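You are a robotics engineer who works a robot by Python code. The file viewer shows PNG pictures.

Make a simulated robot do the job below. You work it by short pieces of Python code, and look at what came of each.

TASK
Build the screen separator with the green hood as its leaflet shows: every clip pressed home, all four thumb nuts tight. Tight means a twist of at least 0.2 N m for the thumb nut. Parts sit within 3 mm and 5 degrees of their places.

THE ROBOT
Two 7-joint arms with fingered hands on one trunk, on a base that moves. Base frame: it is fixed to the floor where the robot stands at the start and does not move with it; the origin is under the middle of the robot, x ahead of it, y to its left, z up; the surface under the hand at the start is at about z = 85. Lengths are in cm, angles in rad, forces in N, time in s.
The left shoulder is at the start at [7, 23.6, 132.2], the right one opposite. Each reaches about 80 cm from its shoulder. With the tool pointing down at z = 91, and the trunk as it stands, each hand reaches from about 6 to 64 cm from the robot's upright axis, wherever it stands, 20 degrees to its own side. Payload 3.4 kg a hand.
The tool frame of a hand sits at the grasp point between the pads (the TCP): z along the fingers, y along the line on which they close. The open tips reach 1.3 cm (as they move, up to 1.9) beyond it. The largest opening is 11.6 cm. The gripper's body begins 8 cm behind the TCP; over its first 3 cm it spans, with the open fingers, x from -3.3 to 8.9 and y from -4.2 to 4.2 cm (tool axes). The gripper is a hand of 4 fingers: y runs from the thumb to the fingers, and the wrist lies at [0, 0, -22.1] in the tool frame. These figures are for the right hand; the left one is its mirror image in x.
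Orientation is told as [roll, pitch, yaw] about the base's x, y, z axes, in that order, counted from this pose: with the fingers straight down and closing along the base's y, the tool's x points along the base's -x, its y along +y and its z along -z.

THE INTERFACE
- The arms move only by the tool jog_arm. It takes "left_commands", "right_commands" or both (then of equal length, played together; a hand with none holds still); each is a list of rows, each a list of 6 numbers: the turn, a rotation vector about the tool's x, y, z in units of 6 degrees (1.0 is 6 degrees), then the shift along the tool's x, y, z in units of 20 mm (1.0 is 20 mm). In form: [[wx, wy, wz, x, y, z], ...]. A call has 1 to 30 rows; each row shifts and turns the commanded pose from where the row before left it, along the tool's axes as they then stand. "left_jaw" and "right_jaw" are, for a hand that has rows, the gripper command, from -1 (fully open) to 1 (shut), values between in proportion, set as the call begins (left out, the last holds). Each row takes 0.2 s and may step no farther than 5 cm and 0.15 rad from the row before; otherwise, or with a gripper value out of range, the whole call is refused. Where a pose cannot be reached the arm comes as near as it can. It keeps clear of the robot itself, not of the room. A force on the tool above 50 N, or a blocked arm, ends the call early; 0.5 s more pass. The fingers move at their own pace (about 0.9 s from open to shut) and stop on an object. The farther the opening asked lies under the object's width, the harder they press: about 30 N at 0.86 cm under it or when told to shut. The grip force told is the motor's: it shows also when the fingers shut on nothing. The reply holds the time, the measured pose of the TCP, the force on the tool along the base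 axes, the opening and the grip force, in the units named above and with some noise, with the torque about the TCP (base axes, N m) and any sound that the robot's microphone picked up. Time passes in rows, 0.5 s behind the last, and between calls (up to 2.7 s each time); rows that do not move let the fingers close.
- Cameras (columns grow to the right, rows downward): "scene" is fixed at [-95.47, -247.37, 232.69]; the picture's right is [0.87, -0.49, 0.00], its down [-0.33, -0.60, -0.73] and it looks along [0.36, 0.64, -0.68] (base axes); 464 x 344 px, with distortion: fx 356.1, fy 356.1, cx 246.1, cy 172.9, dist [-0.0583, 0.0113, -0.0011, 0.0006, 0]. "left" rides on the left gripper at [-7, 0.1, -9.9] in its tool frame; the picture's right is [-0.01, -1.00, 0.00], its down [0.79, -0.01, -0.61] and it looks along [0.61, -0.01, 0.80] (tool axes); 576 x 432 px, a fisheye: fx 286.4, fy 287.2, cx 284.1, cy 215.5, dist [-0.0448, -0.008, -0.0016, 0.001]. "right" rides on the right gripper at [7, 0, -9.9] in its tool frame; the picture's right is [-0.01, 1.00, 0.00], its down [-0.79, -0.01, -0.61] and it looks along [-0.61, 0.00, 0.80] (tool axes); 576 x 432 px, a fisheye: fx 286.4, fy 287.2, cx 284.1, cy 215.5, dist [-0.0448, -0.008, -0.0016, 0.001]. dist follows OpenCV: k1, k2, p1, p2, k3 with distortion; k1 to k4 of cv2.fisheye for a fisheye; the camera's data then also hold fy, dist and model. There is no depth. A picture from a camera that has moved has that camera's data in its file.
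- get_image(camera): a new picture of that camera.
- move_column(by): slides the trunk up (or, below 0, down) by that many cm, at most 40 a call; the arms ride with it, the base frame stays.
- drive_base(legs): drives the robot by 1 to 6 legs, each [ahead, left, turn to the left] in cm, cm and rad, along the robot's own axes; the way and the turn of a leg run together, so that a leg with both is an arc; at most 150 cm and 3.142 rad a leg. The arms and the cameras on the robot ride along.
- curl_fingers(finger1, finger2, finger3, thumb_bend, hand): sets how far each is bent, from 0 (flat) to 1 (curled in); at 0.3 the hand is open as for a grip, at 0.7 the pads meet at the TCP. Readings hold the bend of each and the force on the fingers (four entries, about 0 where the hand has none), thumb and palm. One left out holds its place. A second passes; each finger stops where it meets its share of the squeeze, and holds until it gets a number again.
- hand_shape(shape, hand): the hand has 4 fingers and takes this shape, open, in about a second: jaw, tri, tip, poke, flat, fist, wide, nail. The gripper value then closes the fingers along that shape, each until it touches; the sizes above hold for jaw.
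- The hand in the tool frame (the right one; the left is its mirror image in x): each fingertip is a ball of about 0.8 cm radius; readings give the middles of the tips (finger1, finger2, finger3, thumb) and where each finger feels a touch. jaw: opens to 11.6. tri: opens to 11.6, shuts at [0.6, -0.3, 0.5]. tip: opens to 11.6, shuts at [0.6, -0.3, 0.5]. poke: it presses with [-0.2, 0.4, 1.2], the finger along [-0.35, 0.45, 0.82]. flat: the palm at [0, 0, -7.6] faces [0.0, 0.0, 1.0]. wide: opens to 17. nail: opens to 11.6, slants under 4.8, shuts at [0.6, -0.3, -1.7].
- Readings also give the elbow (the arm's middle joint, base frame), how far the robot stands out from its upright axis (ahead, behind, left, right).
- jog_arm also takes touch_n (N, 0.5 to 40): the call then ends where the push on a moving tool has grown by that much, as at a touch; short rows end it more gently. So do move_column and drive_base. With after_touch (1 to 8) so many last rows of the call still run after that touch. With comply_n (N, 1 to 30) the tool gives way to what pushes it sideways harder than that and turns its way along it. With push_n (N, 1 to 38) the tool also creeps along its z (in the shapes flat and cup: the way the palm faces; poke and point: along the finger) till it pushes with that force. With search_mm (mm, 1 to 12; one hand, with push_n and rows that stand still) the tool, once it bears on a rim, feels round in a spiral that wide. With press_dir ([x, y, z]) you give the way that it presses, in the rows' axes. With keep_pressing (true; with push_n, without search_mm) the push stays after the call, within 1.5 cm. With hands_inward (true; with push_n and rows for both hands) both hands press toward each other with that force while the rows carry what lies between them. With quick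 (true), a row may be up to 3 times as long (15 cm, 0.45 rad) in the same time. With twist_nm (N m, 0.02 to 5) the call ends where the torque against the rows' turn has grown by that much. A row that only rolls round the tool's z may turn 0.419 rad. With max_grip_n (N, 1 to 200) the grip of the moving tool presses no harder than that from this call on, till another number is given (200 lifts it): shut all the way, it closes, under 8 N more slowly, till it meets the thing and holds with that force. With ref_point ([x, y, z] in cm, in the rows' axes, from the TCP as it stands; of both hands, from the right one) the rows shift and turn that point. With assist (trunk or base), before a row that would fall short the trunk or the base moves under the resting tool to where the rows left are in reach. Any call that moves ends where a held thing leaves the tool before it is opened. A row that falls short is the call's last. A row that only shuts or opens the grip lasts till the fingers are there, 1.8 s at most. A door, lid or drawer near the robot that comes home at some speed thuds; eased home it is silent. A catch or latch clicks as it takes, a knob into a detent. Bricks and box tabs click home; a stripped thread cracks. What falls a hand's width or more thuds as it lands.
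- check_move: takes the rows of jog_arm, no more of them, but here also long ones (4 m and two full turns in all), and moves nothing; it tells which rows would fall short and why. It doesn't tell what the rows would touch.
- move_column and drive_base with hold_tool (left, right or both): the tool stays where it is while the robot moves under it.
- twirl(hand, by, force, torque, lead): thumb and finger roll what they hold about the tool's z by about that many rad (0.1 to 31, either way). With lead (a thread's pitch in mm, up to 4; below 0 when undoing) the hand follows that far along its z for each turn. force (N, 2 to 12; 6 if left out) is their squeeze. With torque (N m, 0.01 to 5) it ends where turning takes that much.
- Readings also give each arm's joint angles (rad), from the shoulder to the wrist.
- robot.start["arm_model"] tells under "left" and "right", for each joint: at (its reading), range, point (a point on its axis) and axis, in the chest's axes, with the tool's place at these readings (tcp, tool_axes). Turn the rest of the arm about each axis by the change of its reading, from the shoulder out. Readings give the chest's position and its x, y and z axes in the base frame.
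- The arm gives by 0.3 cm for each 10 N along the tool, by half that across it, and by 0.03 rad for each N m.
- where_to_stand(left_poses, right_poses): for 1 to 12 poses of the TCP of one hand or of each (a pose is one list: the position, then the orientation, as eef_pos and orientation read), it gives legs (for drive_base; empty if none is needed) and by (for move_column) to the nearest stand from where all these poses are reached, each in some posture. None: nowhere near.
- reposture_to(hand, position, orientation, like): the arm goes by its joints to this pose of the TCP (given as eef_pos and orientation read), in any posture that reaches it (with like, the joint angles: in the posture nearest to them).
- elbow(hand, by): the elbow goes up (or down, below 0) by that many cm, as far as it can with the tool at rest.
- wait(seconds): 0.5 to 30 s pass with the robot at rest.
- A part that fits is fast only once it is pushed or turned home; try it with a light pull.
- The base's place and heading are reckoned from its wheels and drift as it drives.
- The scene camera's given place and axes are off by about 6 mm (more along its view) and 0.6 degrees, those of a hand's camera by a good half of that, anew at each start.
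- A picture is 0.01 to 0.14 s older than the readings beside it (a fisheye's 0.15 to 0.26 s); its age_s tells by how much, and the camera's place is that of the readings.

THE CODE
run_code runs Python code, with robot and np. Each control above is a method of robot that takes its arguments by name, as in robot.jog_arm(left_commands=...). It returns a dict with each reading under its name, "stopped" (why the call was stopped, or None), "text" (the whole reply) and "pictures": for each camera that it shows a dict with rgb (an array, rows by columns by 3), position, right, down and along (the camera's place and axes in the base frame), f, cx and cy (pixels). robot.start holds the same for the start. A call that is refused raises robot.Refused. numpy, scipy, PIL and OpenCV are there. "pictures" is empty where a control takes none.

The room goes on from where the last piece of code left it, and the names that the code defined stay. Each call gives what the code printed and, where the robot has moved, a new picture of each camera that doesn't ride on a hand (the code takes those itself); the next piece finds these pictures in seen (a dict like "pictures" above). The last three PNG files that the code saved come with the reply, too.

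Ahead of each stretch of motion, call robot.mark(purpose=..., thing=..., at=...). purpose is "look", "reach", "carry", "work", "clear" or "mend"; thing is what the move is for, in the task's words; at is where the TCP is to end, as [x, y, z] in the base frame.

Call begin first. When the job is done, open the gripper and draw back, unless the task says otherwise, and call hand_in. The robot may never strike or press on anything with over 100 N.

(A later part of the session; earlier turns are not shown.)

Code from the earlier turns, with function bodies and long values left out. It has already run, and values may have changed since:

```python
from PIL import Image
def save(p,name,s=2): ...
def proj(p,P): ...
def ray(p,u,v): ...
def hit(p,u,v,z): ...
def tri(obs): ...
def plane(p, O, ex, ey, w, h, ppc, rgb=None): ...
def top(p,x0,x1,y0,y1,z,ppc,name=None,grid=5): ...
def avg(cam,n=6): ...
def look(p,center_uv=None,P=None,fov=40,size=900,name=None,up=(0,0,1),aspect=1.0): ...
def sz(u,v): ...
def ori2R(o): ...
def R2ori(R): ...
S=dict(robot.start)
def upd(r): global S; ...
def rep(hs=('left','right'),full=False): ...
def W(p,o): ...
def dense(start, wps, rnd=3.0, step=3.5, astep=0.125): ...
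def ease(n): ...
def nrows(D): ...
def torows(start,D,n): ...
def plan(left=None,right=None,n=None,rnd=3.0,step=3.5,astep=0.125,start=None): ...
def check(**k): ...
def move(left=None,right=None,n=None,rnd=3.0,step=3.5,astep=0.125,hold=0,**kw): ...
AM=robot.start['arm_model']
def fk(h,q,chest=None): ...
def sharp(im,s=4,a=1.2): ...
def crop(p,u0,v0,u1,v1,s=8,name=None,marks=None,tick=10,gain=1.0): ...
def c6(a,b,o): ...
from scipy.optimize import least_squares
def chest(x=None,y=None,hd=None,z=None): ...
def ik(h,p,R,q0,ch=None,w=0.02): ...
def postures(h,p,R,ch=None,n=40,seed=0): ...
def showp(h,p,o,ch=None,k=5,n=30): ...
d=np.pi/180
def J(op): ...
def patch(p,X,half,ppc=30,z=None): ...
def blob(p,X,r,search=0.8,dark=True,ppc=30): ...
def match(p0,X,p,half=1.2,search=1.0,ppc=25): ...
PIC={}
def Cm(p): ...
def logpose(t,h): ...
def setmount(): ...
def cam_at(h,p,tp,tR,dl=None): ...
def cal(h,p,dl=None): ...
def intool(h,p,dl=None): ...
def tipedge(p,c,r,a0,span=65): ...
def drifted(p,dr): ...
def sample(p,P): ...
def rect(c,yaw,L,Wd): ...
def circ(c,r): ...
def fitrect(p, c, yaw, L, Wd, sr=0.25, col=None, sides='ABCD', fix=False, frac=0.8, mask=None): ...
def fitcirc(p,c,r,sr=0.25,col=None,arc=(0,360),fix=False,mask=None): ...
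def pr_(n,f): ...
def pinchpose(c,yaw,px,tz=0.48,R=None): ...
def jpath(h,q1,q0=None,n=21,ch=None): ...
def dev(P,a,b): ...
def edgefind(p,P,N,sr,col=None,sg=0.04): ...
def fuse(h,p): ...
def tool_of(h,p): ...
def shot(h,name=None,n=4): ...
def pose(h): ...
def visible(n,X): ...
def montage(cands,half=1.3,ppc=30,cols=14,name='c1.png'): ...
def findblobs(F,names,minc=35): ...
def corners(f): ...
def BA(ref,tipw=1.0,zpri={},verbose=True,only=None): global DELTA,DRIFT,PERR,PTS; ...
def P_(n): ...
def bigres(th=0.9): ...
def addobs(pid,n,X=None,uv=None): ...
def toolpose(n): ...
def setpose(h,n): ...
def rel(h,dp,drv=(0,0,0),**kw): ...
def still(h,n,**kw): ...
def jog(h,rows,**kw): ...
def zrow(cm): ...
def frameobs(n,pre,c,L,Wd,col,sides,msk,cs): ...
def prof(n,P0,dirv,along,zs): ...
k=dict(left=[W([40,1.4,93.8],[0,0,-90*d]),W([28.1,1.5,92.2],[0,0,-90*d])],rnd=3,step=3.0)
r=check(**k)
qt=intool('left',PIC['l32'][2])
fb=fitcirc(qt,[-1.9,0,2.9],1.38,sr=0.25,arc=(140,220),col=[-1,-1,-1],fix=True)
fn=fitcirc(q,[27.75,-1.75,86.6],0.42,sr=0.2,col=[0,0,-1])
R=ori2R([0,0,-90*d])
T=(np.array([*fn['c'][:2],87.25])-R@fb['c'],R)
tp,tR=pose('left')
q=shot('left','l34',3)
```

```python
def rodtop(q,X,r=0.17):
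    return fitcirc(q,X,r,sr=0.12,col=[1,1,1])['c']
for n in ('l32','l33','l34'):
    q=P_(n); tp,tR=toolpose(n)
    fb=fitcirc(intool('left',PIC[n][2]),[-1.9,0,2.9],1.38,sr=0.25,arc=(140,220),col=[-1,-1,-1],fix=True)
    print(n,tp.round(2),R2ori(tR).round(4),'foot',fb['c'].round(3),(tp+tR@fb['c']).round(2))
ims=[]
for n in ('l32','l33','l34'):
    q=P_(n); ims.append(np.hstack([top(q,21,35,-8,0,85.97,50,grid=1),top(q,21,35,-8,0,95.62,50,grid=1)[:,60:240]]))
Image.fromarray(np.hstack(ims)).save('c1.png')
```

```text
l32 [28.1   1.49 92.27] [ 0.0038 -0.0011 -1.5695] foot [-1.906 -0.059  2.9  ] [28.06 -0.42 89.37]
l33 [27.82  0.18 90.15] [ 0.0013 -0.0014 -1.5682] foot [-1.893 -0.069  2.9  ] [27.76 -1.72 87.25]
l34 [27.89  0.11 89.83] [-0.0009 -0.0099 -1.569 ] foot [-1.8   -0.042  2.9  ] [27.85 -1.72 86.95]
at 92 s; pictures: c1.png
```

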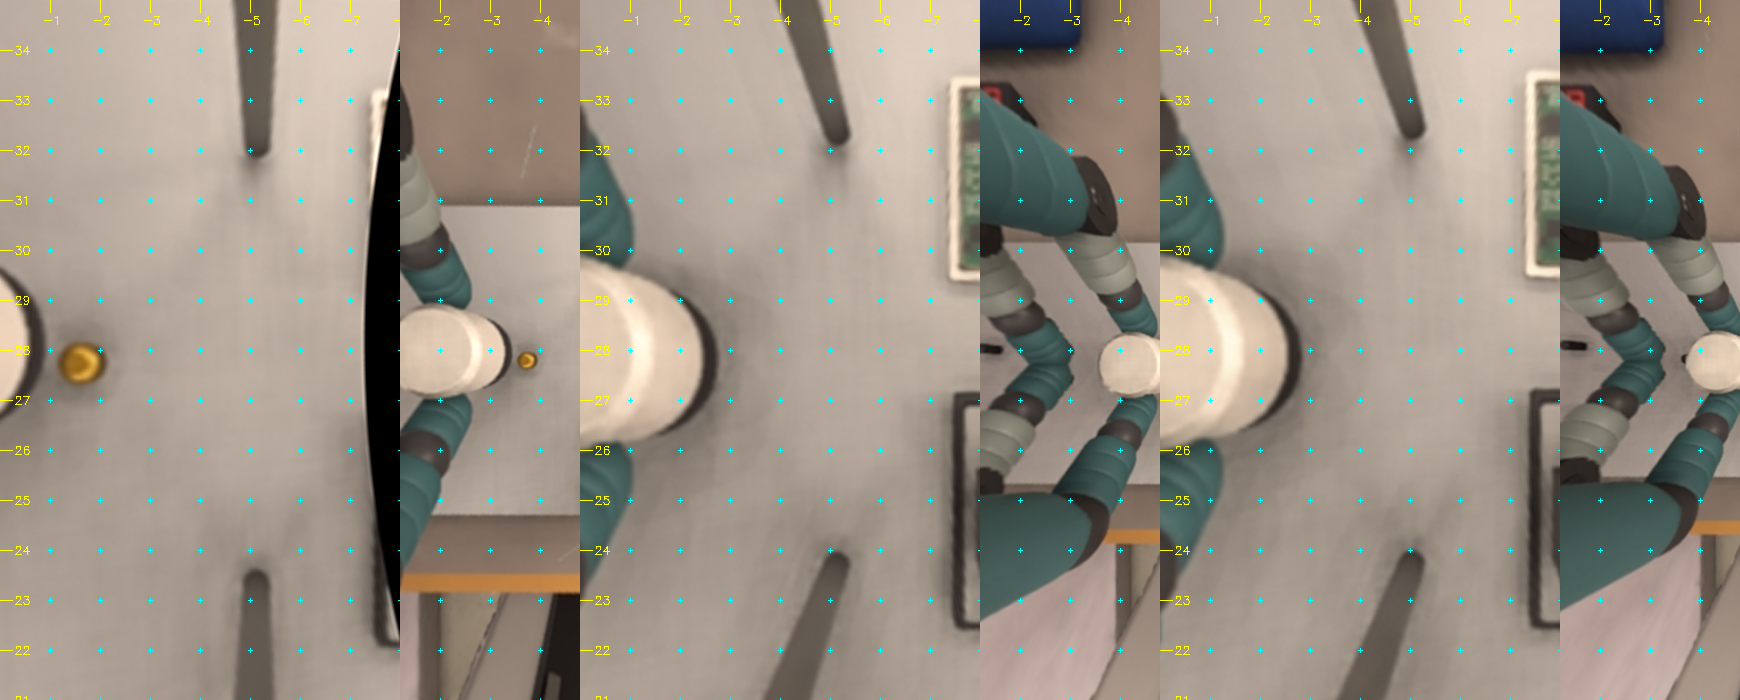

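```python
robot.mark(purpose='mend',thing='filter, beside the nipple',at=[28.12,0.15,90])
jog('left',[zrow(-0.62),[0,0,0,0,0.13,0],zrow(0)]); print(S['left_force'],S['left_eef_pos'])
robot.mark(purpose='work',thing='press the filter home',at=[28.12,0.15,88.9])
still('left',10,push_n=16); rep(('left',))
q=shot('left','l35',3); print(pose('left')[0]); crop(q,200,60,360,210,6,'c1.png');
```

```text
[0.2, -0.8, -1.1] [28.15, 0.21, 90.17]
t 95.0 stopped: None base [4.6, -6.6, -0.431] chest z 139.64 out [49.3, 26.3, 50.9, 51.0]
left [28.08, 0.16, 88.99] [-0.002, -0.01, -1.568] F [0.5, 2.4, 16.2] M [-0.28, -0.09, 0.01] open 2.22 grip 29.6 
   q [0.11, 0.949, -1.307, 2.206, 0.333, -1.295, 1.756] elb [32.68, 28.81, 121.63] ff [33.9, 0.1, 0.0, 0.0, 33.3, 0.0]
  > left_touch: [[-1.84, 1.33, 0.41], -, -, [-1.9, -1.39, 0.24]]
  > left joints allow a turn about the tool's z of: [5.585, -2.443]
  > heard: snap
  > stops so far: 1
[28.04398718  0.12562748 88.9707597 ]
at 95 s; pictures: scene, c1.png
```

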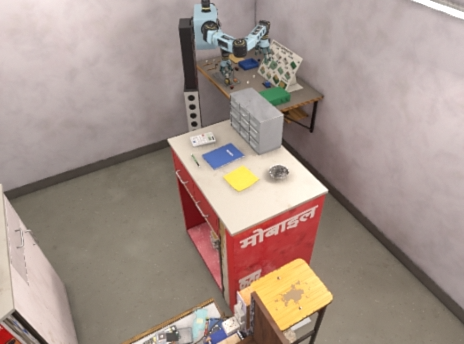

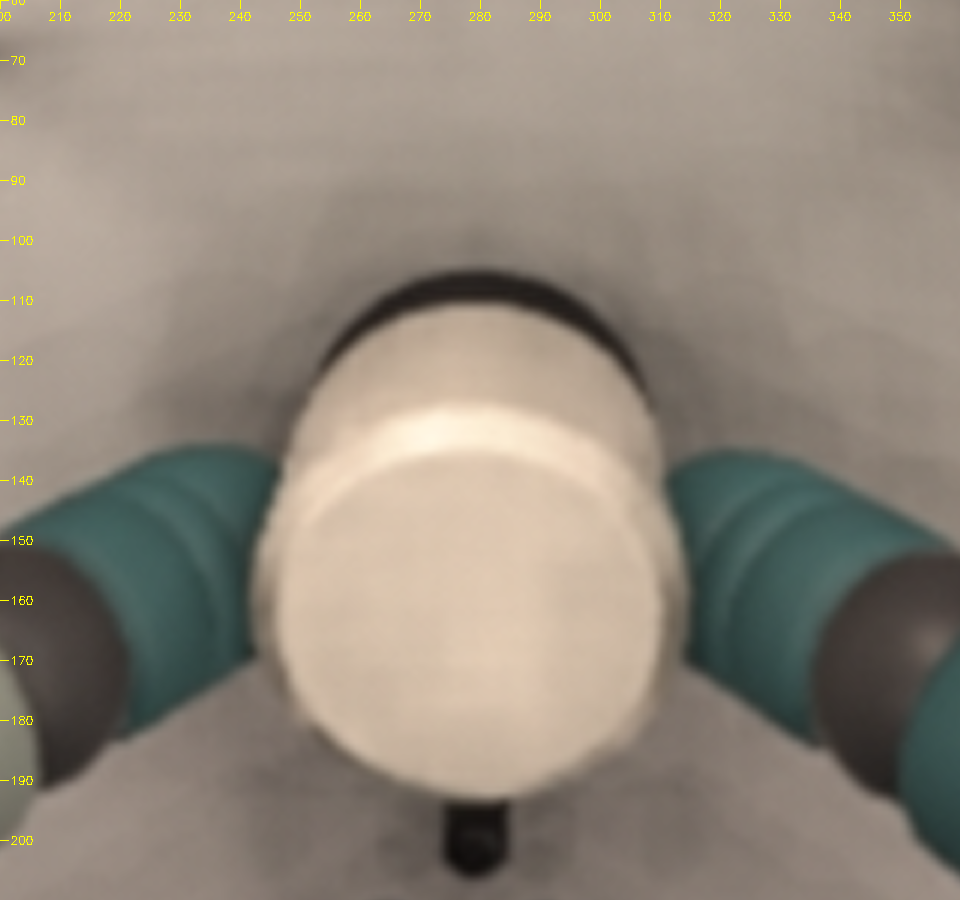

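```python
jog('left',[zrow(-0.72)]+[zrow(0)]*3); rep(('left',))
q=shot('right','r5',5)
for k_ in ('hh1','hh2','hh3','H1','H2','S1','S2'):
    for n in ('r4','r5'):
        Y=blob(P_(n),PTS[k_],.33); 
        if np.all(np.isfinite(Y)) and np.linalg.norm(Y-PTS[k_])<0.6: addobs(k_,n,Y)
        print(k_,n,(Y-PTS[k_]).round(2),end='; ')
def U(n,a,b): 
    return {'r1':(240+a/7,130+(b-560)/7),'r3':(365+(a-560)*3/14,20+(b-560)*3/14),'r4':(350+(a-1120)/7,150+(b-560)/7)}[n]
pp={'pmA':((49.8,-31,85.4),{'r1':(52,637),'r3':(606,609),'r4':(1240,659)}),'pmB':((49.8,-22.5,85.4),{'r1':(467,662),'r3':(1047,653),'r4':(1568,708)}),
'pmC':((54,-31,85.4),{'r1':(50,818),'r3':(598,777),'r4':(1200,820)}),'pmh2':((52,-30,85.4),{'r1':(76,742),'r3':(644,706),'r4':(1245,744)}),
'hd1':((50.5,-29,89),{'r1':(104,733),'r3':(750,775),'r4':(1335,765)}),'hd2':((50.5,-27,89),{'r1':(220,735),'r3':(866,778),'r4':(1421,770)}),
'hd3':((53.5,-29,89),{'r1':(97,897),'r3':(722,908),'r4':(1305,905)}),'nz1':((51.2,-28,90),{'r1':(155,789),'r3':(812,837),'r4':(1383,816)})}
for pid,(X,o) in pp.items():
    for n,ab in o.items(): addobs(pid,n,X,U(n,*ab))
BA(2,only=list(pp)+['hh1','hh2','hh3','H1','H2']); bigres()
```

```text
t 95.9 stopped: None base [4.6, -6.61, -0.431] chest z 139.62 out [49.3, 26.3, 50.8, 51.1]
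left [28.14, 0.19, 89.15] [-0.002, 0.002, -1.571] F [-0.5, -3.7, -5.7] M [0.09, -0.09, -0.01] open 2.19 grip 30.1 
   q [0.112, 0.946, -1.306, 2.213, 0.337, -1.316, 1.756] elb [32.33, 28.54, 121.29] ff [29.8, 0.0, 0.0, 0.0, 30.8, 0.0]
  > left_touch: [[-1.84, 1.3, 0.41], -, -, [-1.9, -1.37, 0.32]]
  > left joints allow a turn about the tool's z of: [5.585, -2.443]
  > stops so far: 1
hh1 r4 [ 0.04 -0.07  0.  ]; hh1 r5 [ 0.06 -0.02  0.  ]; hh2 r4 [0.02 0.   0.  ]; hh2 r5 [0.06 0.09 0.  ]; hh3 r4 [0.11 0.05 0.  ]; hh3 r5 [0.12 0.08 0.  ]; H1 r4 [-0.   -0.01  0.  ]; H1 r5 [0.05 0.06 0.  ]; H2 r4 [ 0.01 -0.    0.  ]; H2 r5 [0.05 0.04 0.  ]; S1 r4 [-0.    0.01  0.  ]; S1 r5 [0.05 0.11 0.  ]; S2 r4 [0.09 0.01 0.  ]; S2 r5 [0.05 0.12 0.  ]; L [ 0.2435 -0.3228 -0.2465 -0.0029  0.0007  0.0003] [0.0334 0.0206 0.0481 0.0009 0.0012 0.001 ]
R [-0.4022  0.302   0.5297  0.003  -0.0011  0.0018] [0.0503 0.0314 0.0453 0.0012 0.0016 0.0012] r 0.76
{0: [0.057, -0.165, -0.003, -0.006], 1: [-0.02, -0.103, -0.004, 0.003], 2: [0.0, 0.0, 0.0, 0.0]}
{'l0': (0.11, [-0.03, -0.03, -0.01]), 'l1': (0.07, [0.04, -0.02, 0.02]), 'l10': (0.11, [0.08, -0.02, 0.06]), 'l14': (0.14, [-0.02, -0.01, 0.03]), 'l15': (0.03, [-0.02, -0.02, -0.01]), 'l17': (0.11, [0.02, -0.0, 0.1]), 'l2': (0.06, [-0.01, 0.04, 0.02]), 'l25': (0.12, [-0.02, 0.04, -0.07]), 'l27': (0.09, [-0.01, 0.01, 0.04]), 'l3': (0.16, [-0.06, 0.03, -0.09]), 'l4': (0.12, [-0.02, -0.08, 0.01]), 'l5': (0.07, [-0.03, -0.02, 0.02]), 'l6': (0.09, [0.11, 0.06, -0.09]), 'l7': (0.06, [0.08, 0.02, -0.1]), 'l8': (0.09, [0.0, 0.08, 0.01]), 'l9': (0.22, [-0.01, -0.01, 0.03]), 'r0': (0.16, [0.03, 0.02, -0.07]), 'r1': (0.29, [-0.03, -0.02, -0.02]), 'r2': (0.02, [0.01, 0.0, 0.0]), 'r3': (0.18, [0.02, -0.04, 0.05]), 'r4': (0.32, [-0.0, 0.01, -0.01]), 'r5': (0.07, [-0.02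, -0.03, -0.02])}
H1 [35.58, -24.67, 85.35]; H2 [35.54, -33.49, 85.4]; hh1 [37.01, -44.95, 91.0]; hh2 [36.99, -53.76, 91.01]; hh3 [52.45, -45.03, 90.95]; pmA [49.14, -30.97, 84.96]; pmB [49.84, -22.49, 85.15]; pmC [53.35, -31.37, 85.03]; pmh2 [51.24, -30.53, 85.33]; hd1 [49.59, -29.56, 88.84]; hd2 [49.77, -27.55, 88.74]; hd3 [53.24, -29.82, 88.65]; nz1 [50.51, -28.61, 89.39]
rAt r0 [-0.8 -0.5]; pmh2 r1 [ 0.3 -1.1]; hd1 r4 [1. 0.]; hd2 r1 [-1.2  0.3]; hd3 r1 [ 1.  -0.2];
at 96 s; pictures: scene
```

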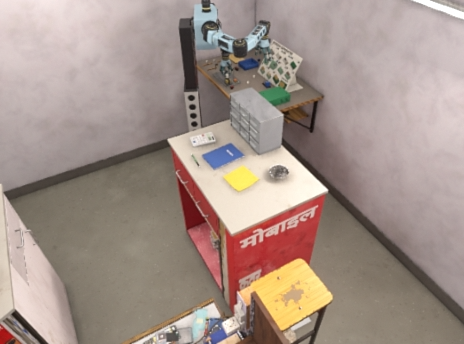

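```python
p,R=pose('left'); yP=-94.7*d
wp=[(p+[0,0,4.5],R),W([41,0,96.5],[0,0,-90*d]),W([48,-14,97.5],[0,0,-92*d]),W([51.6,-26.8,96],[0,0,yP]),W([51.6,-26.8,93.5],[0,0,yP])]
k=dict(left=wp,rnd=3)
r=check(**k); r2=check(left=wp+[W([51.6,-26.8,87.6],[0,0,yP])])
if 'every row' in r['text']:
    robot.mark(purpose='clear',thing='filter',at=list((p+[0,0,4.5]).round(1)))
    jog('left',[zrow(0)],left_jaw=J(5.6))
    robot.mark(purpose='reach',thing='pump',at=[51.6,-26.8,87.6])
    move(**k,hold=2); rep(('left',))
    q=shot('left','l36',5); save(q,'l.png')
```

```text
16 rows: every row is in reach
left fingertips at the last pose, as now bent (base frame): [[53.2, -28.9, 93.3], [52.2, -25.0, 93.7], [51.2, -24.9, 93.7], [49.5, -28.6, 93.4]]
18 rows: every row is in reach
left fingertips at the last pose, as now bent (base frame): [[53.2, -28.9, 87.5], [52.2, -25.1, 87.8], [51.2, -25.0, 87.8], [49.5, -28.6, 87.6]]
t 101.3 stopped: None base [4.6, -6.6, -0.431] chest z 139.62 out [57.9, 26.3, 29.9, 51.2]
left [51.58, -27.12, 93.76] [-0.002, -0.002, -1.654] F [0.3, 0.8, 0.2] M [0.01, 0.0, -0.02] open 5.55 grip 0.0 
   q [0.848, 0.035, -1.126, 0.953, 0.766, -1.431, 1.159] elb [39.97, 0.9, 122.7] ff [0.1, 0.0, 0.0, 0.0, 0.0, 0.0]
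  > left joints allow a turn about the tool's z of: [4.189, -2.094]
  > stops so far: 1
at 101 s; pictures: scene, l.png
```

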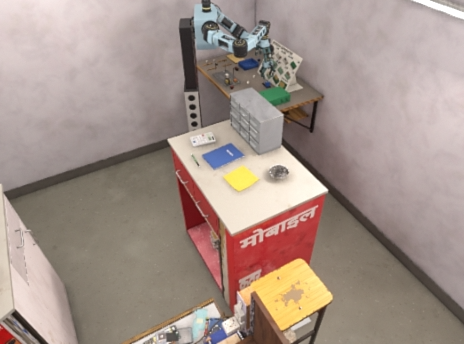

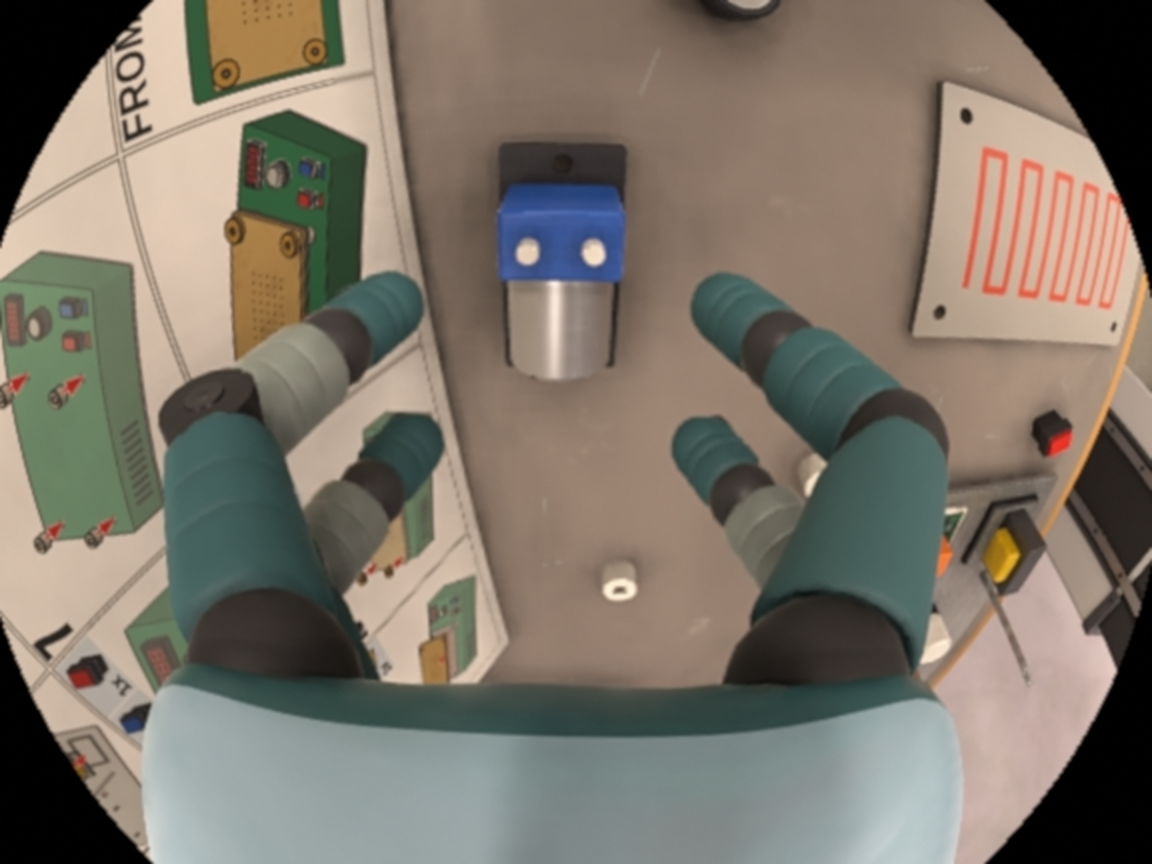

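```python
q=P_('l36')
fh=fitrect(q,[51.5,-28.7,88.75],85.3*d,2.0,3.6,sides='ACD',col=[-1,0,1],frac=0.6);pr_('head',fh)
fb=fitrect(q,[51.6,-26.93,85.35],85.3*d,8.5,4.2,sides='BCD',col=[-1,-1,-1],mask=lambda e:(e[:,1]<-28.7)|(e[:,1]>-25),frac=0.9);pr_('base',fb)
h2=blob(q,[51.25,-30.5,85.35],.25); print(h2)
crop(q,230,60,340,200,8,'c1.png',marks=[rect(fh['c'],fh['yaw'],fh['L'],fh['W']),rect(fb['c'],fb['yaw'],fb['L'],fb['W']),[h2]],gain=1.5);
```

```text
head {'c': [51.453, -28.698, 88.75], 'yaw': 84.6, 'L': 2.0, 'W': 3.499, 'err': 0.001}
base {'c': [51.634, -27.007, 85.35], 'yaw': 84.67, 'L': 8.5, 'W': 4.111, 'err': 0.01}
[ 51.25208837 -30.48985823  85.35      ]
at 101 s; pictures: c1.png
```

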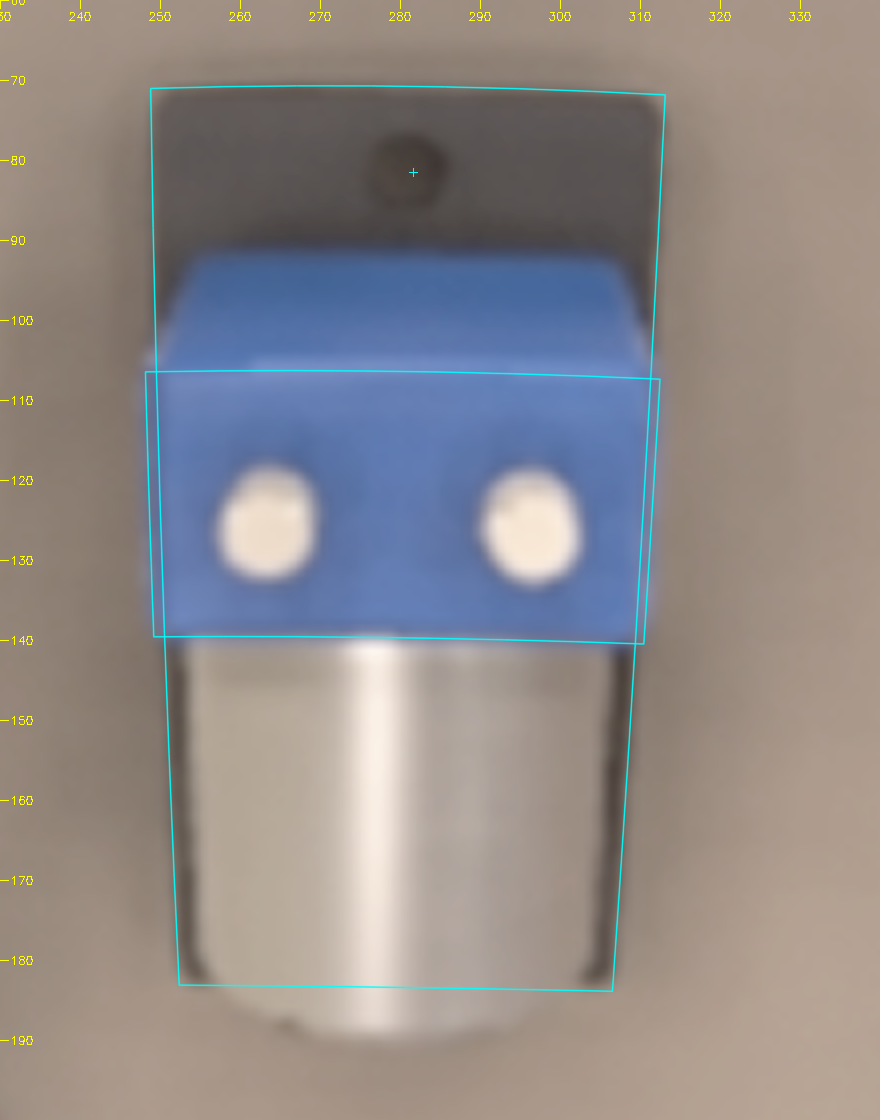

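```python
yP=(84.65-180)*d
g=pinchpose([51.64,-26.85,87.05],yP,0,0.42)
move(left=[g],step=2.0); print(S['left_eef_pos'],g[0])
jog('left',[zrow(0)]*2,left_jaw=1.0); rep(('left',)); print(S['left_fingertips'])
q=shot('left','l37',4); tp,tR=pose('left'); print(tp-g[0]); crop(q,180,70,380,290,5,'c1.png',gain=1.4);
```

```text
[51.6, -26.72, 87.34] [ 51.64 -26.85  87.47]
t 104.8 stopped: None base [4.6, -6.6, -0.431] chest z 139.56 out [57.1, 26.3, 29.3, 51.2]
left [51.61, -26.73, 87.3] [0.006, -0.004, -1.665] F [-1.0, 0.6, 0.2] M [-0.02, 0.03, -0.02] open 3.25 grip 30.4 
   q [0.813, -0.086, -1.136, 0.634, 0.737, -1.216, 1.042] elb [37.81, -2.29, 121.94] ff [27.4, 26.6, 25.7, 0.1, 28.3, 0.0]
  > left_touch: [[-1.89, 1.85, 0.41], [1.89, 1.64, 0.35], [1.96, -1.7, 0.29], [-1.88, -1.82, 0.28]]
  > left joints allow a turn about the tool's z of: [4.014, -2.094]
  > stops so far: 1
[[-1.96, 2.28, 0.43], [1.84, 2.1, 0.38], [1.9, -2.13, 0.38], [-1.89, -2.32, 0.35]]
[-0.07576766  0.10516689 -0.21412439]
at 105 s; pictures: scene, c1.png
```

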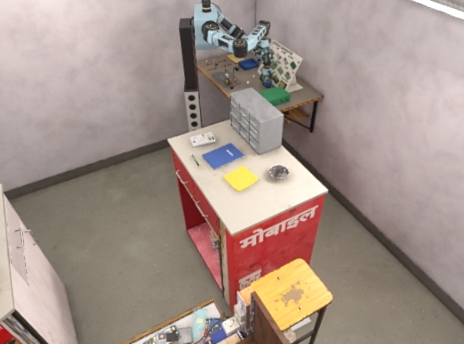

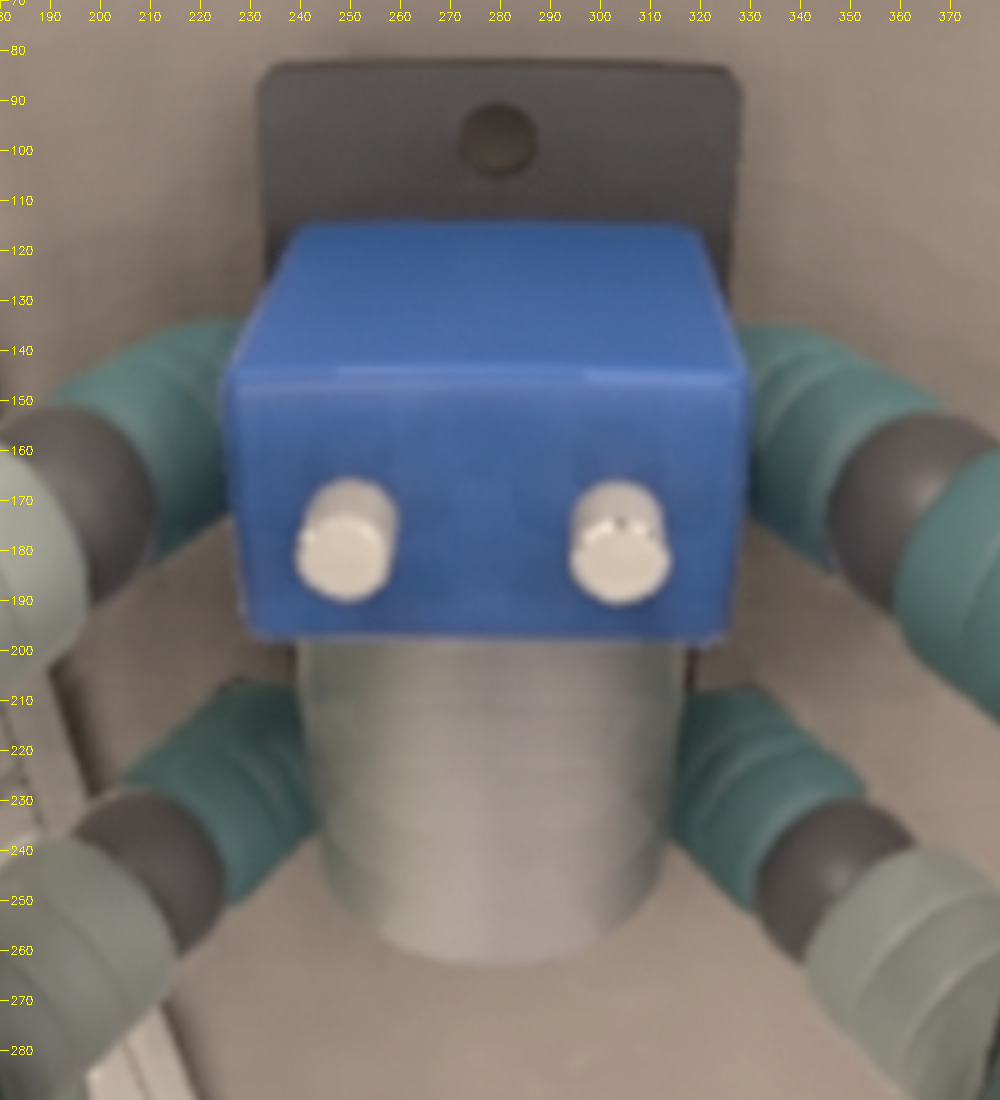

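```python
p,R=pose('left'); yB=-90.3*d
k=dict(left=[(p+[-0.5,0,6],R),W([47,-13,95.5],[0,0,-92*d]),W([41,2.8,95],[0,0,yB]),W([30,3.2,93.5],[0,0,yB]),W([28.1,5.5,91.3],[0,0,yB])],rnd=2.5,step=3.2)
r=check(**k)
if 'every row' in r['text']:
    robot.mark(purpose='carry',thing='pump',at=[28.1,5.5,88.3])
    move(**k,hold=2); rep(('left',))
    q=shot('left','l38',5); save(q,'l.png')
```

```text
18 rows: every row is in reach
left fingertips at the last pose, as now bent (base frame): [[30.4, 3.8, 91.1], [30.3, 7.6, 91.1], [26.1, 7.7, 91.1], [25.9, 3.9, 91.2]]
t 109.8 stopped: None base [4.6, -6.6, -0.431] chest z 139.65 out [49.3, 26.3, 54.5, 51.0]
left [28.49, 5.73, 91.51] [0.0, 0.004, -1.582] F [0.0, 0.9, -2.9] M [0.02, 0.01, 0.0] open 3.23 grip 30.3 
   q [0.042, 1.196, -1.279, 2.363, 0.335, -1.211, 1.761] elb [32.81, 32.73, 127.28] ff [27.7, 26.0, 25.7, 0.0, 27.9, 0.0]
  > left_touch: [[-1.87, 1.81, 0.44], [1.96, 1.7, 0.3], [1.92, -1.67, 0.22], [-1.83, -1.82, 0.27]]
  > left joints allow a turn about the tool's z of: [5.236, -2.618]
  > stops so far: 1
at 110 s; pictures: scene, l.png
```

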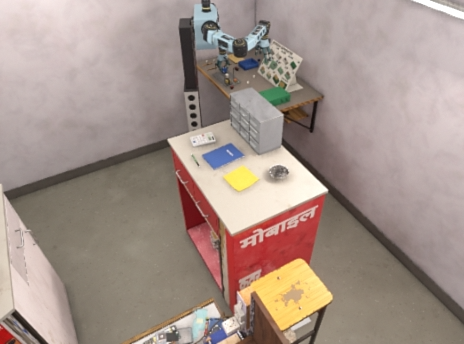

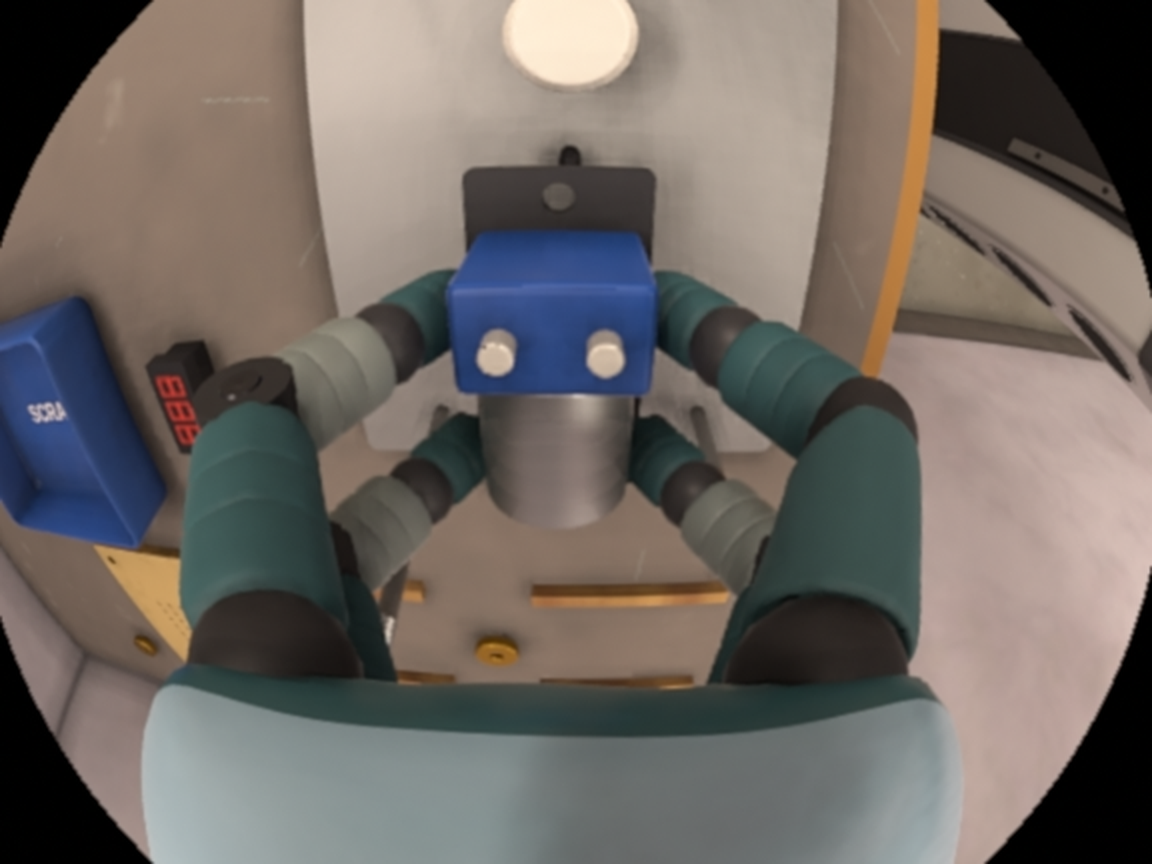

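```python
q=P_('l38'); tp,tR=pose('left'); qt=intool('left',PIC['l38'][2]); print(tp,R2ori(tR)/d)
fp=fitrect(q,[28.05,-0.8,85.97],89.7*d,26,15,sides='ACD',col=[0,0,1],mask=lambda e:(e[:,1]>-1.5)&(e[:,1]<5.5)|(e[:,1]>11.5)&(np.abs(e[:,0]-28)>5.2),frac=0.95,sr=0.4);pr_('plate',fp)
def edgeline(q,A,B,col,sr=0.3,n=20):
    A=np.array(A,float);B=np.array(B,float);t=(B-A)/np.linalg.norm(B-A);N=np.array([t[1],-t[0],0])
    E,m=edgefind(q,np.linspace(A,B,n),np.tile(N,(n,1)),sr,col); s=(E-A)@t; o=(E-A)@N
    c=least_squares(lambda y:(o-y[0]-y[1]*s)/0.02,[0,0],loss='cauchy').x
    a=A+N*c[0]; b=B+N*(c[0]+c[1]*np.linalg.norm(B-A)); return a,b,np.degrees(np.arctan2(b[1]-a[1],b[0]-a[0]))
print(edgeline(q,[35.5,-1,85.97],[35.5,6.5,85.97],[0,0,1]),edgeline(q,[20.5,6.5,85.97],[20.5,-1,85.97],[0,0,1]))
zb=1.93
hb=fitcirc(qt,[-3.7,0,zb],0.33,sr=0.15); pr_('hole',hb)
print('near edge',edgeline(qt,[-4.45,1.7,zb],[-4.45,-1.7,zb],[-1,-1,-1]))
fh=fitrect(qt,[-1.9,0,-1.45],0,2.0,3.5,sides='ABCD',frac=0.7,sr=0.15);pr_('head',fh)
pg=fitcirc(q,[28.1,1.75,85.97],0.27,sr=0.2,arc=(215,325),col=[-1,-1,-1],fix=True); pr_('peg',pg)
print('hole world',tp+tR@hb['c'])
for uv in ((220.7,205),(348.7,205.5)): print(hit(q,*uv,85.97))
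crop(q,210,60,360,215,7,'c1.png',marks=[circ(pg['c'],.27),circ(tp+tR@hb['c'],hb['r'])],gain=1.5);
```

```text
[28.44400449  5.72319979 91.49125667] [  0.02452671   0.24806924 -90.56402542]
plate {'c': [28.156, -0.753, 85.97], 'yaw': 89.95, 'L': 26.0, 'W': 14.791, 'err': 0.008}
(array([35.54352511, -1.        , 85.97      ]), array([35.57558226,  6.5       , 85.97      ]), np.float64(89.75510288200236)) (array([20.74749669,  6.5       , 85.97      ]), array([20.74141125, -1.        , 85.97      ]), np.float64(-90.0464893171067))
hole {'c': [-3.786, -0.015, 1.93], 'r': 0.311, 'err': 0.01}
near edge (array([-4.48351628,  1.7       ,  1.93      ]), array([-4.47885218, -1.7       ,  1.93      ]), np.float64(-89.9214019761357))
head {'c': [-1.933, 0.03, -1.45], 'yaw': -0.02, 'L': 1.972, 'W': 3.56, 'err': 0.009}
peg {'c': [28.164, 1.623, 85.97], 'r': 0.27, 'err': 0.0}
hole world [28.39289723  1.94568222 89.54487572]
[32.53865223 10.10444501 85.97      ]
[23.78514255 10.14296038 85.97      ]
at 110 s; pictures: c1.png
```

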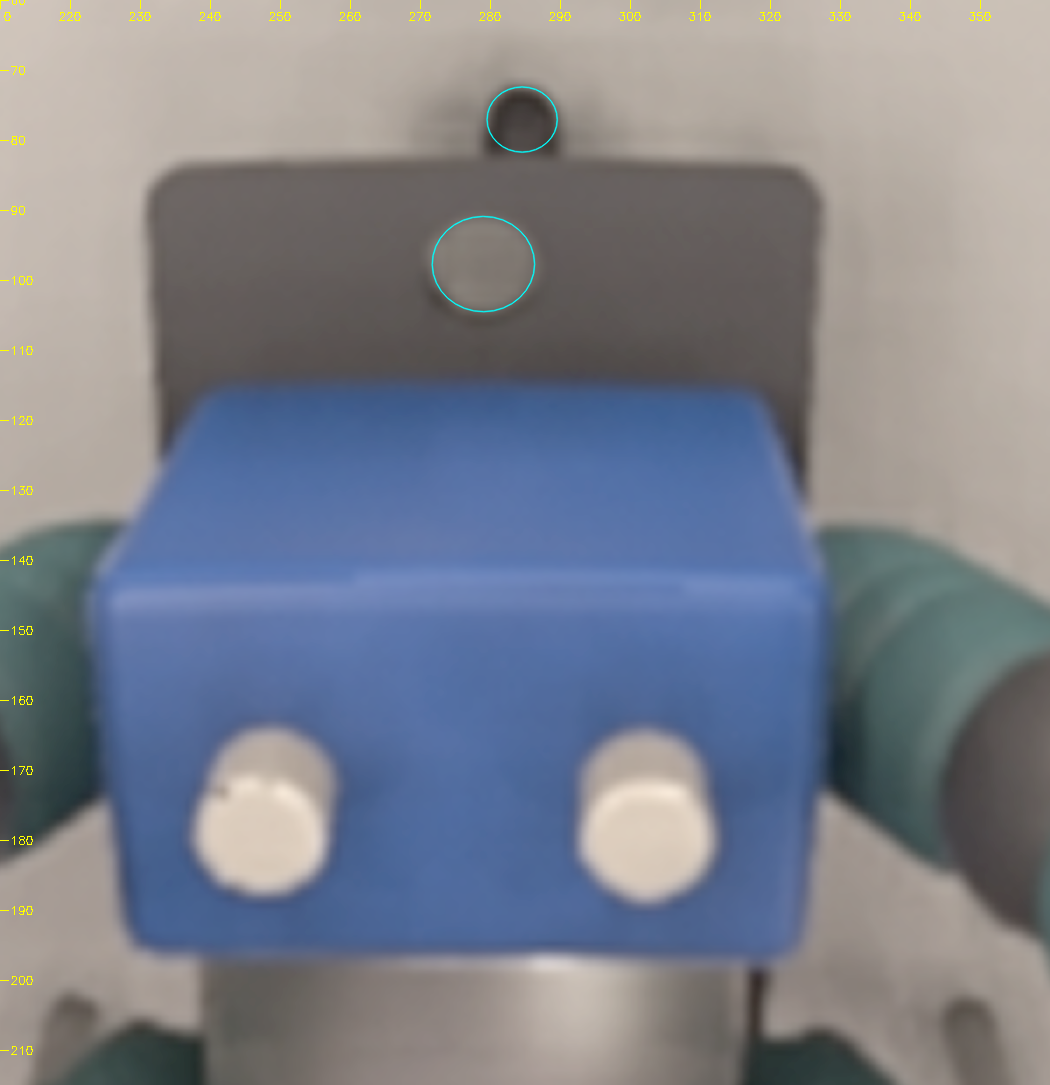

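```python
R=ori2R([0,0,-90.13*d]); T=(np.array([28.16,1.64,87.6])-R@np.array([-3.76,-0.01,1.93]),R); print(T[0])
move(left=[T],n=3,hold=2); rep(('left',))
q=shot('left','l39',5); tp,tR=pose('left'); print(tp-T[0],R2ori(tR)/d)
print(edgeline(q,[35.5,-1,85.97],[35.5,5,85.97],[0,0,1]),edgeline(q,[20.7,5,85.97],[20.7,-1,85.97],[0,0,1]))
crop(q,245,70,315,125,14,'c1.png',marks=[circ([tp[0]+(tR@[-3.76,-.01,0])[0],tp[1]+(tR@[-3.76,-.01,0])[1],86.95],.25)],gain=1.8);
```

```text
[28.17853114  5.39996763 89.53      ]
t 111.0 stopped: None base [4.6, -6.6, -0.431] chest z 139.65 out [49.3, 26.3, 54.0, 51.0]
left [28.09, 5.41, 89.5] [-0.004, -0.004, -1.573] F [0.0, -0.4, -2.3] M [0.02, 0.0, -0.01] open 3.23 grip 30.1 
   q [0.03, 1.145, -1.286, 2.285, 0.314, -1.173, 1.759] elb [32.68, 31.93, 125.85] ff [27.7, 26.1, 25.8, 0.0, 27.9, 0.0]
  > left_touch: [[-1.97, 1.76, 0.36], [1.8, 1.69, 0.3], [1.89, -1.7, 0.2], [-1.93, -1.83, 0.29]]
  > left joints allow a turn about the tool's z of: [5.411, -2.618]
  > stops so far: 1
[-0.11962204 -0.0531912  -0.07912767] [ -0.24564585  -0.19170284 -90.11719618]
(array([35.36623462, -1.        , 85.97      ]), array([35.3928992,  5.       , 85.97     ]), np.float64(89.7453737402893)) (array([20.6914151,  5.       , 85.97     ]), array([20.67367272, -1.        , 85.97      ]), np.float64(-90.1694266988635))
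at 111 s; pictures: scene, c1.png
```

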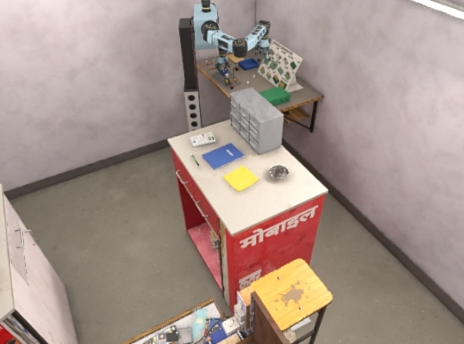

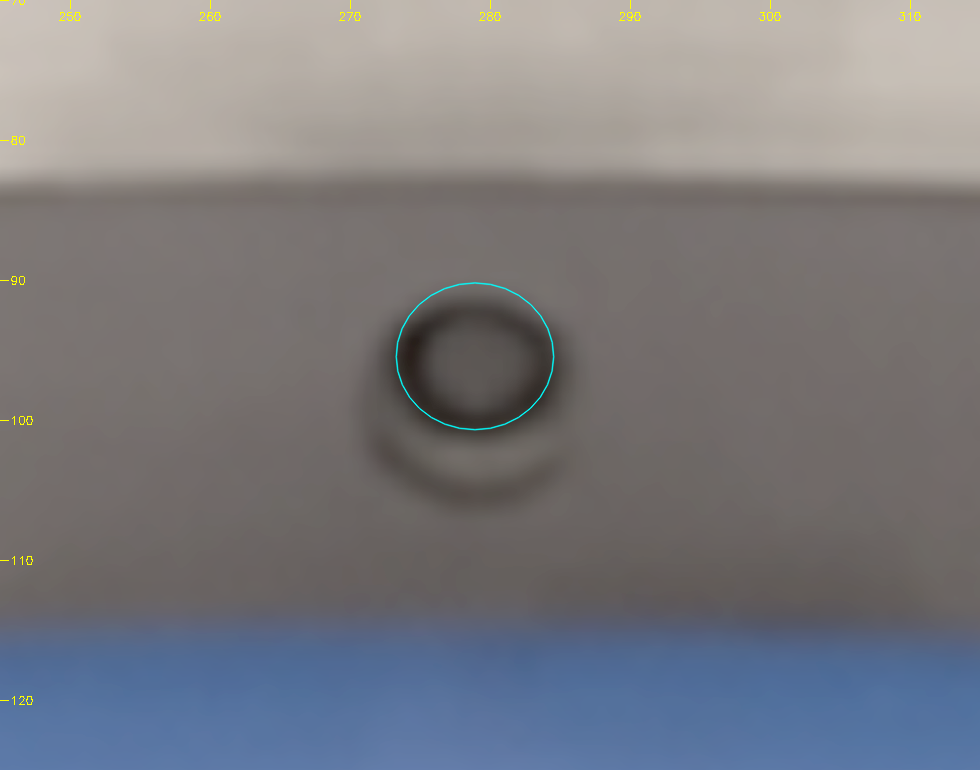

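```python
robot.mark(purpose='work',thing='press the pump home',at=[28.1,5.4,88.25])
still('left',11,push_n=18); rep(('left',))
q=shot('left','l40',3); print(pose('left')[0]); crop(q,200,40,360,210,5,'c1.png',gain=1.5);
```

```text
t 113.4 stopped: None base [4.6, -6.6, -0.431] chest z 139.72 out [49.3, 26.3, 53.7, 51.0]
left [28.09, 5.56, 88.26] [0.0, -0.011, -1.572] F [-0.9, 3.9, 14.6] M [-0.31, -0.1, -0.02] open 3.31 grip 30.2 
   q [0.019, 1.122, -1.29, 2.234, 0.297, -1.133, 1.754] elb [31.88, 31.93, 125.65] ff [32.1, 26.6, 27.3, 0.1, 32.4, 0.0]
  > left_touch: [[-1.9, 1.73, 0.37], [1.9, 1.66, 0.32], [1.96, -1.74, 0.29], [-2.01, -1.84, 0.34]]
  > left joints allow a turn about the tool's z of: [5.411, -2.618]
  > stops so far: 1
[28.02489815  5.43651618 88.27777497]
at 113 s; pictures: scene, c1.png
```

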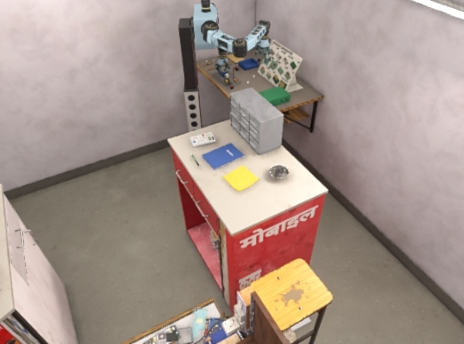

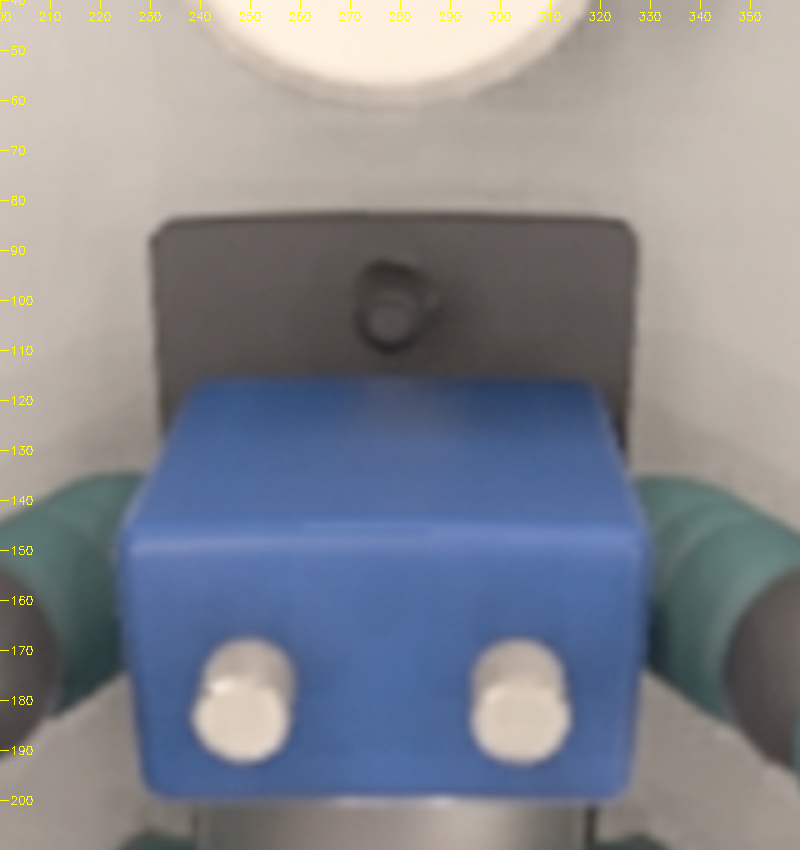

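```python
jog('left',[[0,0,0,0.03,0,0]]+[zrow(0)]*5,push_n=30); rep(('left',))
```

```text
t 114.9 stopped: None base [4.6, -6.6, -0.431] chest z 139.7 out [49.2, 26.3, 53.7, 51.0]
left [28.03, 5.48, 88.24] [0.002, -0.011, -1.572] F [0.8, 5.6, 29.1] M [-0.27, -0.16, 0.02] open 3.31 grip 29.9 
   q [0.017, 1.121, -1.288, 2.231, 0.295, -1.133, 1.752] elb [31.98, 32.14, 125.26] ff [33.3, 27.9, 27.1, 0.0, 33.0, 0.1]
  > left_touch: [[-1.89, 1.87, 0.41], [1.87, 1.58, 0.28], [1.86, -1.73, 0.33], [-1.93, -1.72, 0.29]]
  > left joints allow a turn about the tool's z of: [5.411, -2.618]
  > stops so far: 1
at 115 s; pictures: scene
```

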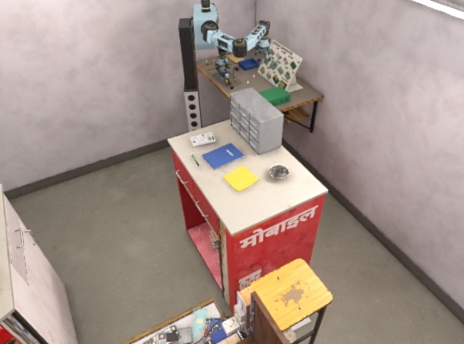

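```python
def bestm(h,p,o,ch,q0s):
    rg=np.array(AM[h]['range']); best=(-1,None,None)
    for q0 in q0s:
        q,e=ik(h,np.array(p,float),ori2R(o),np.array(q0,float),ch,w=0.01)
        if e<0.1:
            m=np.min(np.minimum(q-rg[:,0],rg[:,1]-q)[:6])
            if m>best[0]: best=(m,q,fk(h,q,ch)[2][3])
    return best
QR=[[a,0.4,b,1.6,-1.8,1.5,1.0] for a,b in ((0.5,-0.8),(0.9,-1.3),(1.3,-1.6),(1.7,-2.0))]
QL=[[a,0.6,b,1.6,1.0,-1.5,1.0] for a,b in ((0.3,-0.8),(0.9,-1.3),(1.3,-1.6),(1.7,-2.0))]
tasks=[('right',[41,-49.5,89.5],0),('right',[28,-0.8,101],90),('right',[28,-0.8,90.5],90),('right',[28,2.6,95],90),('right',[32.4,-5,97],90),('left',[68.1,14.6,87.5],-180),('left',[62,34,86.5],-180),('left',[28,2.6,101],-90),('left',[23.6,8.4,101],-90),('left',[23.7,-14,94],-90)]
for hd in (-0.43,-0.25,-0.1,0.0):
    ch=chest(hd=hd,z=140); print(hd,[round(bestm(h,p,[0,0,y*d],ch,QR if h=='right' else QL)[0],2) for h,p,y in tasks])
print(robot.where_to_stand(right_poses=[[41,-49.5,89.5,0,0,0],[28,-0.8,101,0,0,1.57],[28,-0.8,90.5,0,0,1.57]])['text'])
print(robot.where_to_stand(right_poses=[[41,-49.5,89.5,0,0,0],[28,-0.8,101,0,0,1.57],[28,-0.8,90.5,0,0,1.57]],left_poses=[[68.1,14.6,87.5,0,0,3.14],[62,34,86.5,0,0,3.14],[23.6,8.4,101,0,0,-1.57]])['text'])
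```

```text
-0.43 [np.float64(0.92), np.float64(0.19), np.float64(0.19), np.float64(0.08), np.float64(0.28), np.float64(0.65), np.float64(0.65), -1, -1, np.float64(0.48)]
-0.25 [np.float64(0.99), np.float64(0.32), np.float64(0.31), np.float64(0.22), np.float64(0.45), -1, np.float64(0.16), -1, -1, np.float64(0.59)]
-0.1 [np.float64(0.92), np.float64(0.42), np.float64(0.4), np.float64(0.33), np.float64(0.57), -1, -1, np.float64(0.09), -1, np.float64(0.48)]
0.0 [np.float64(0.96), np.float64(0.45), np.float64(0.49), np.float64(0.42), np.float64(0.6), -1, -1, np.float64(0.16), -1, np.float64(0.46)]
legs: [[0.0, 7.5, 0.0]]
by: -10.0
legs: None
by: None
at 115 s; pictures: scene
```

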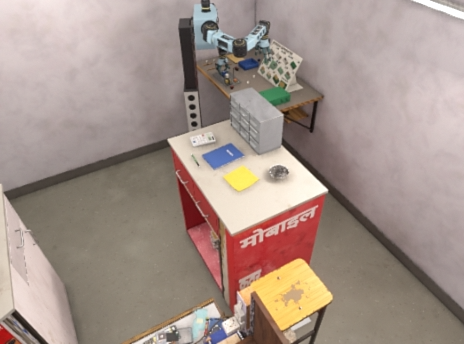

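```python
ims=[crop(P_('l36'),505,195,550,240,12,gain=1.8),crop(P_('l10'),370,25,420,70,12,gain=1.8)[:540,:540],crop(P_('l14'),392,132,437,177,12,gain=1.8)]
ims2=[crop(P_('l38'),60,165,120,225,9,gain=1.8),crop(P_('l27'),262,250,322,310,9,gain=1.8),crop(P_('l26'),267,22,327,82,9,gain=1.8)]
Image.fromarray(np.vstack([np.hstack(ims),np.hstack(ims2)])).save('c1.png')
look(P_('l36'),(10,170),fov=16,size=700,name='c2.png');
```

```text
at 115 s; pictures: c1.png, c2.png
```

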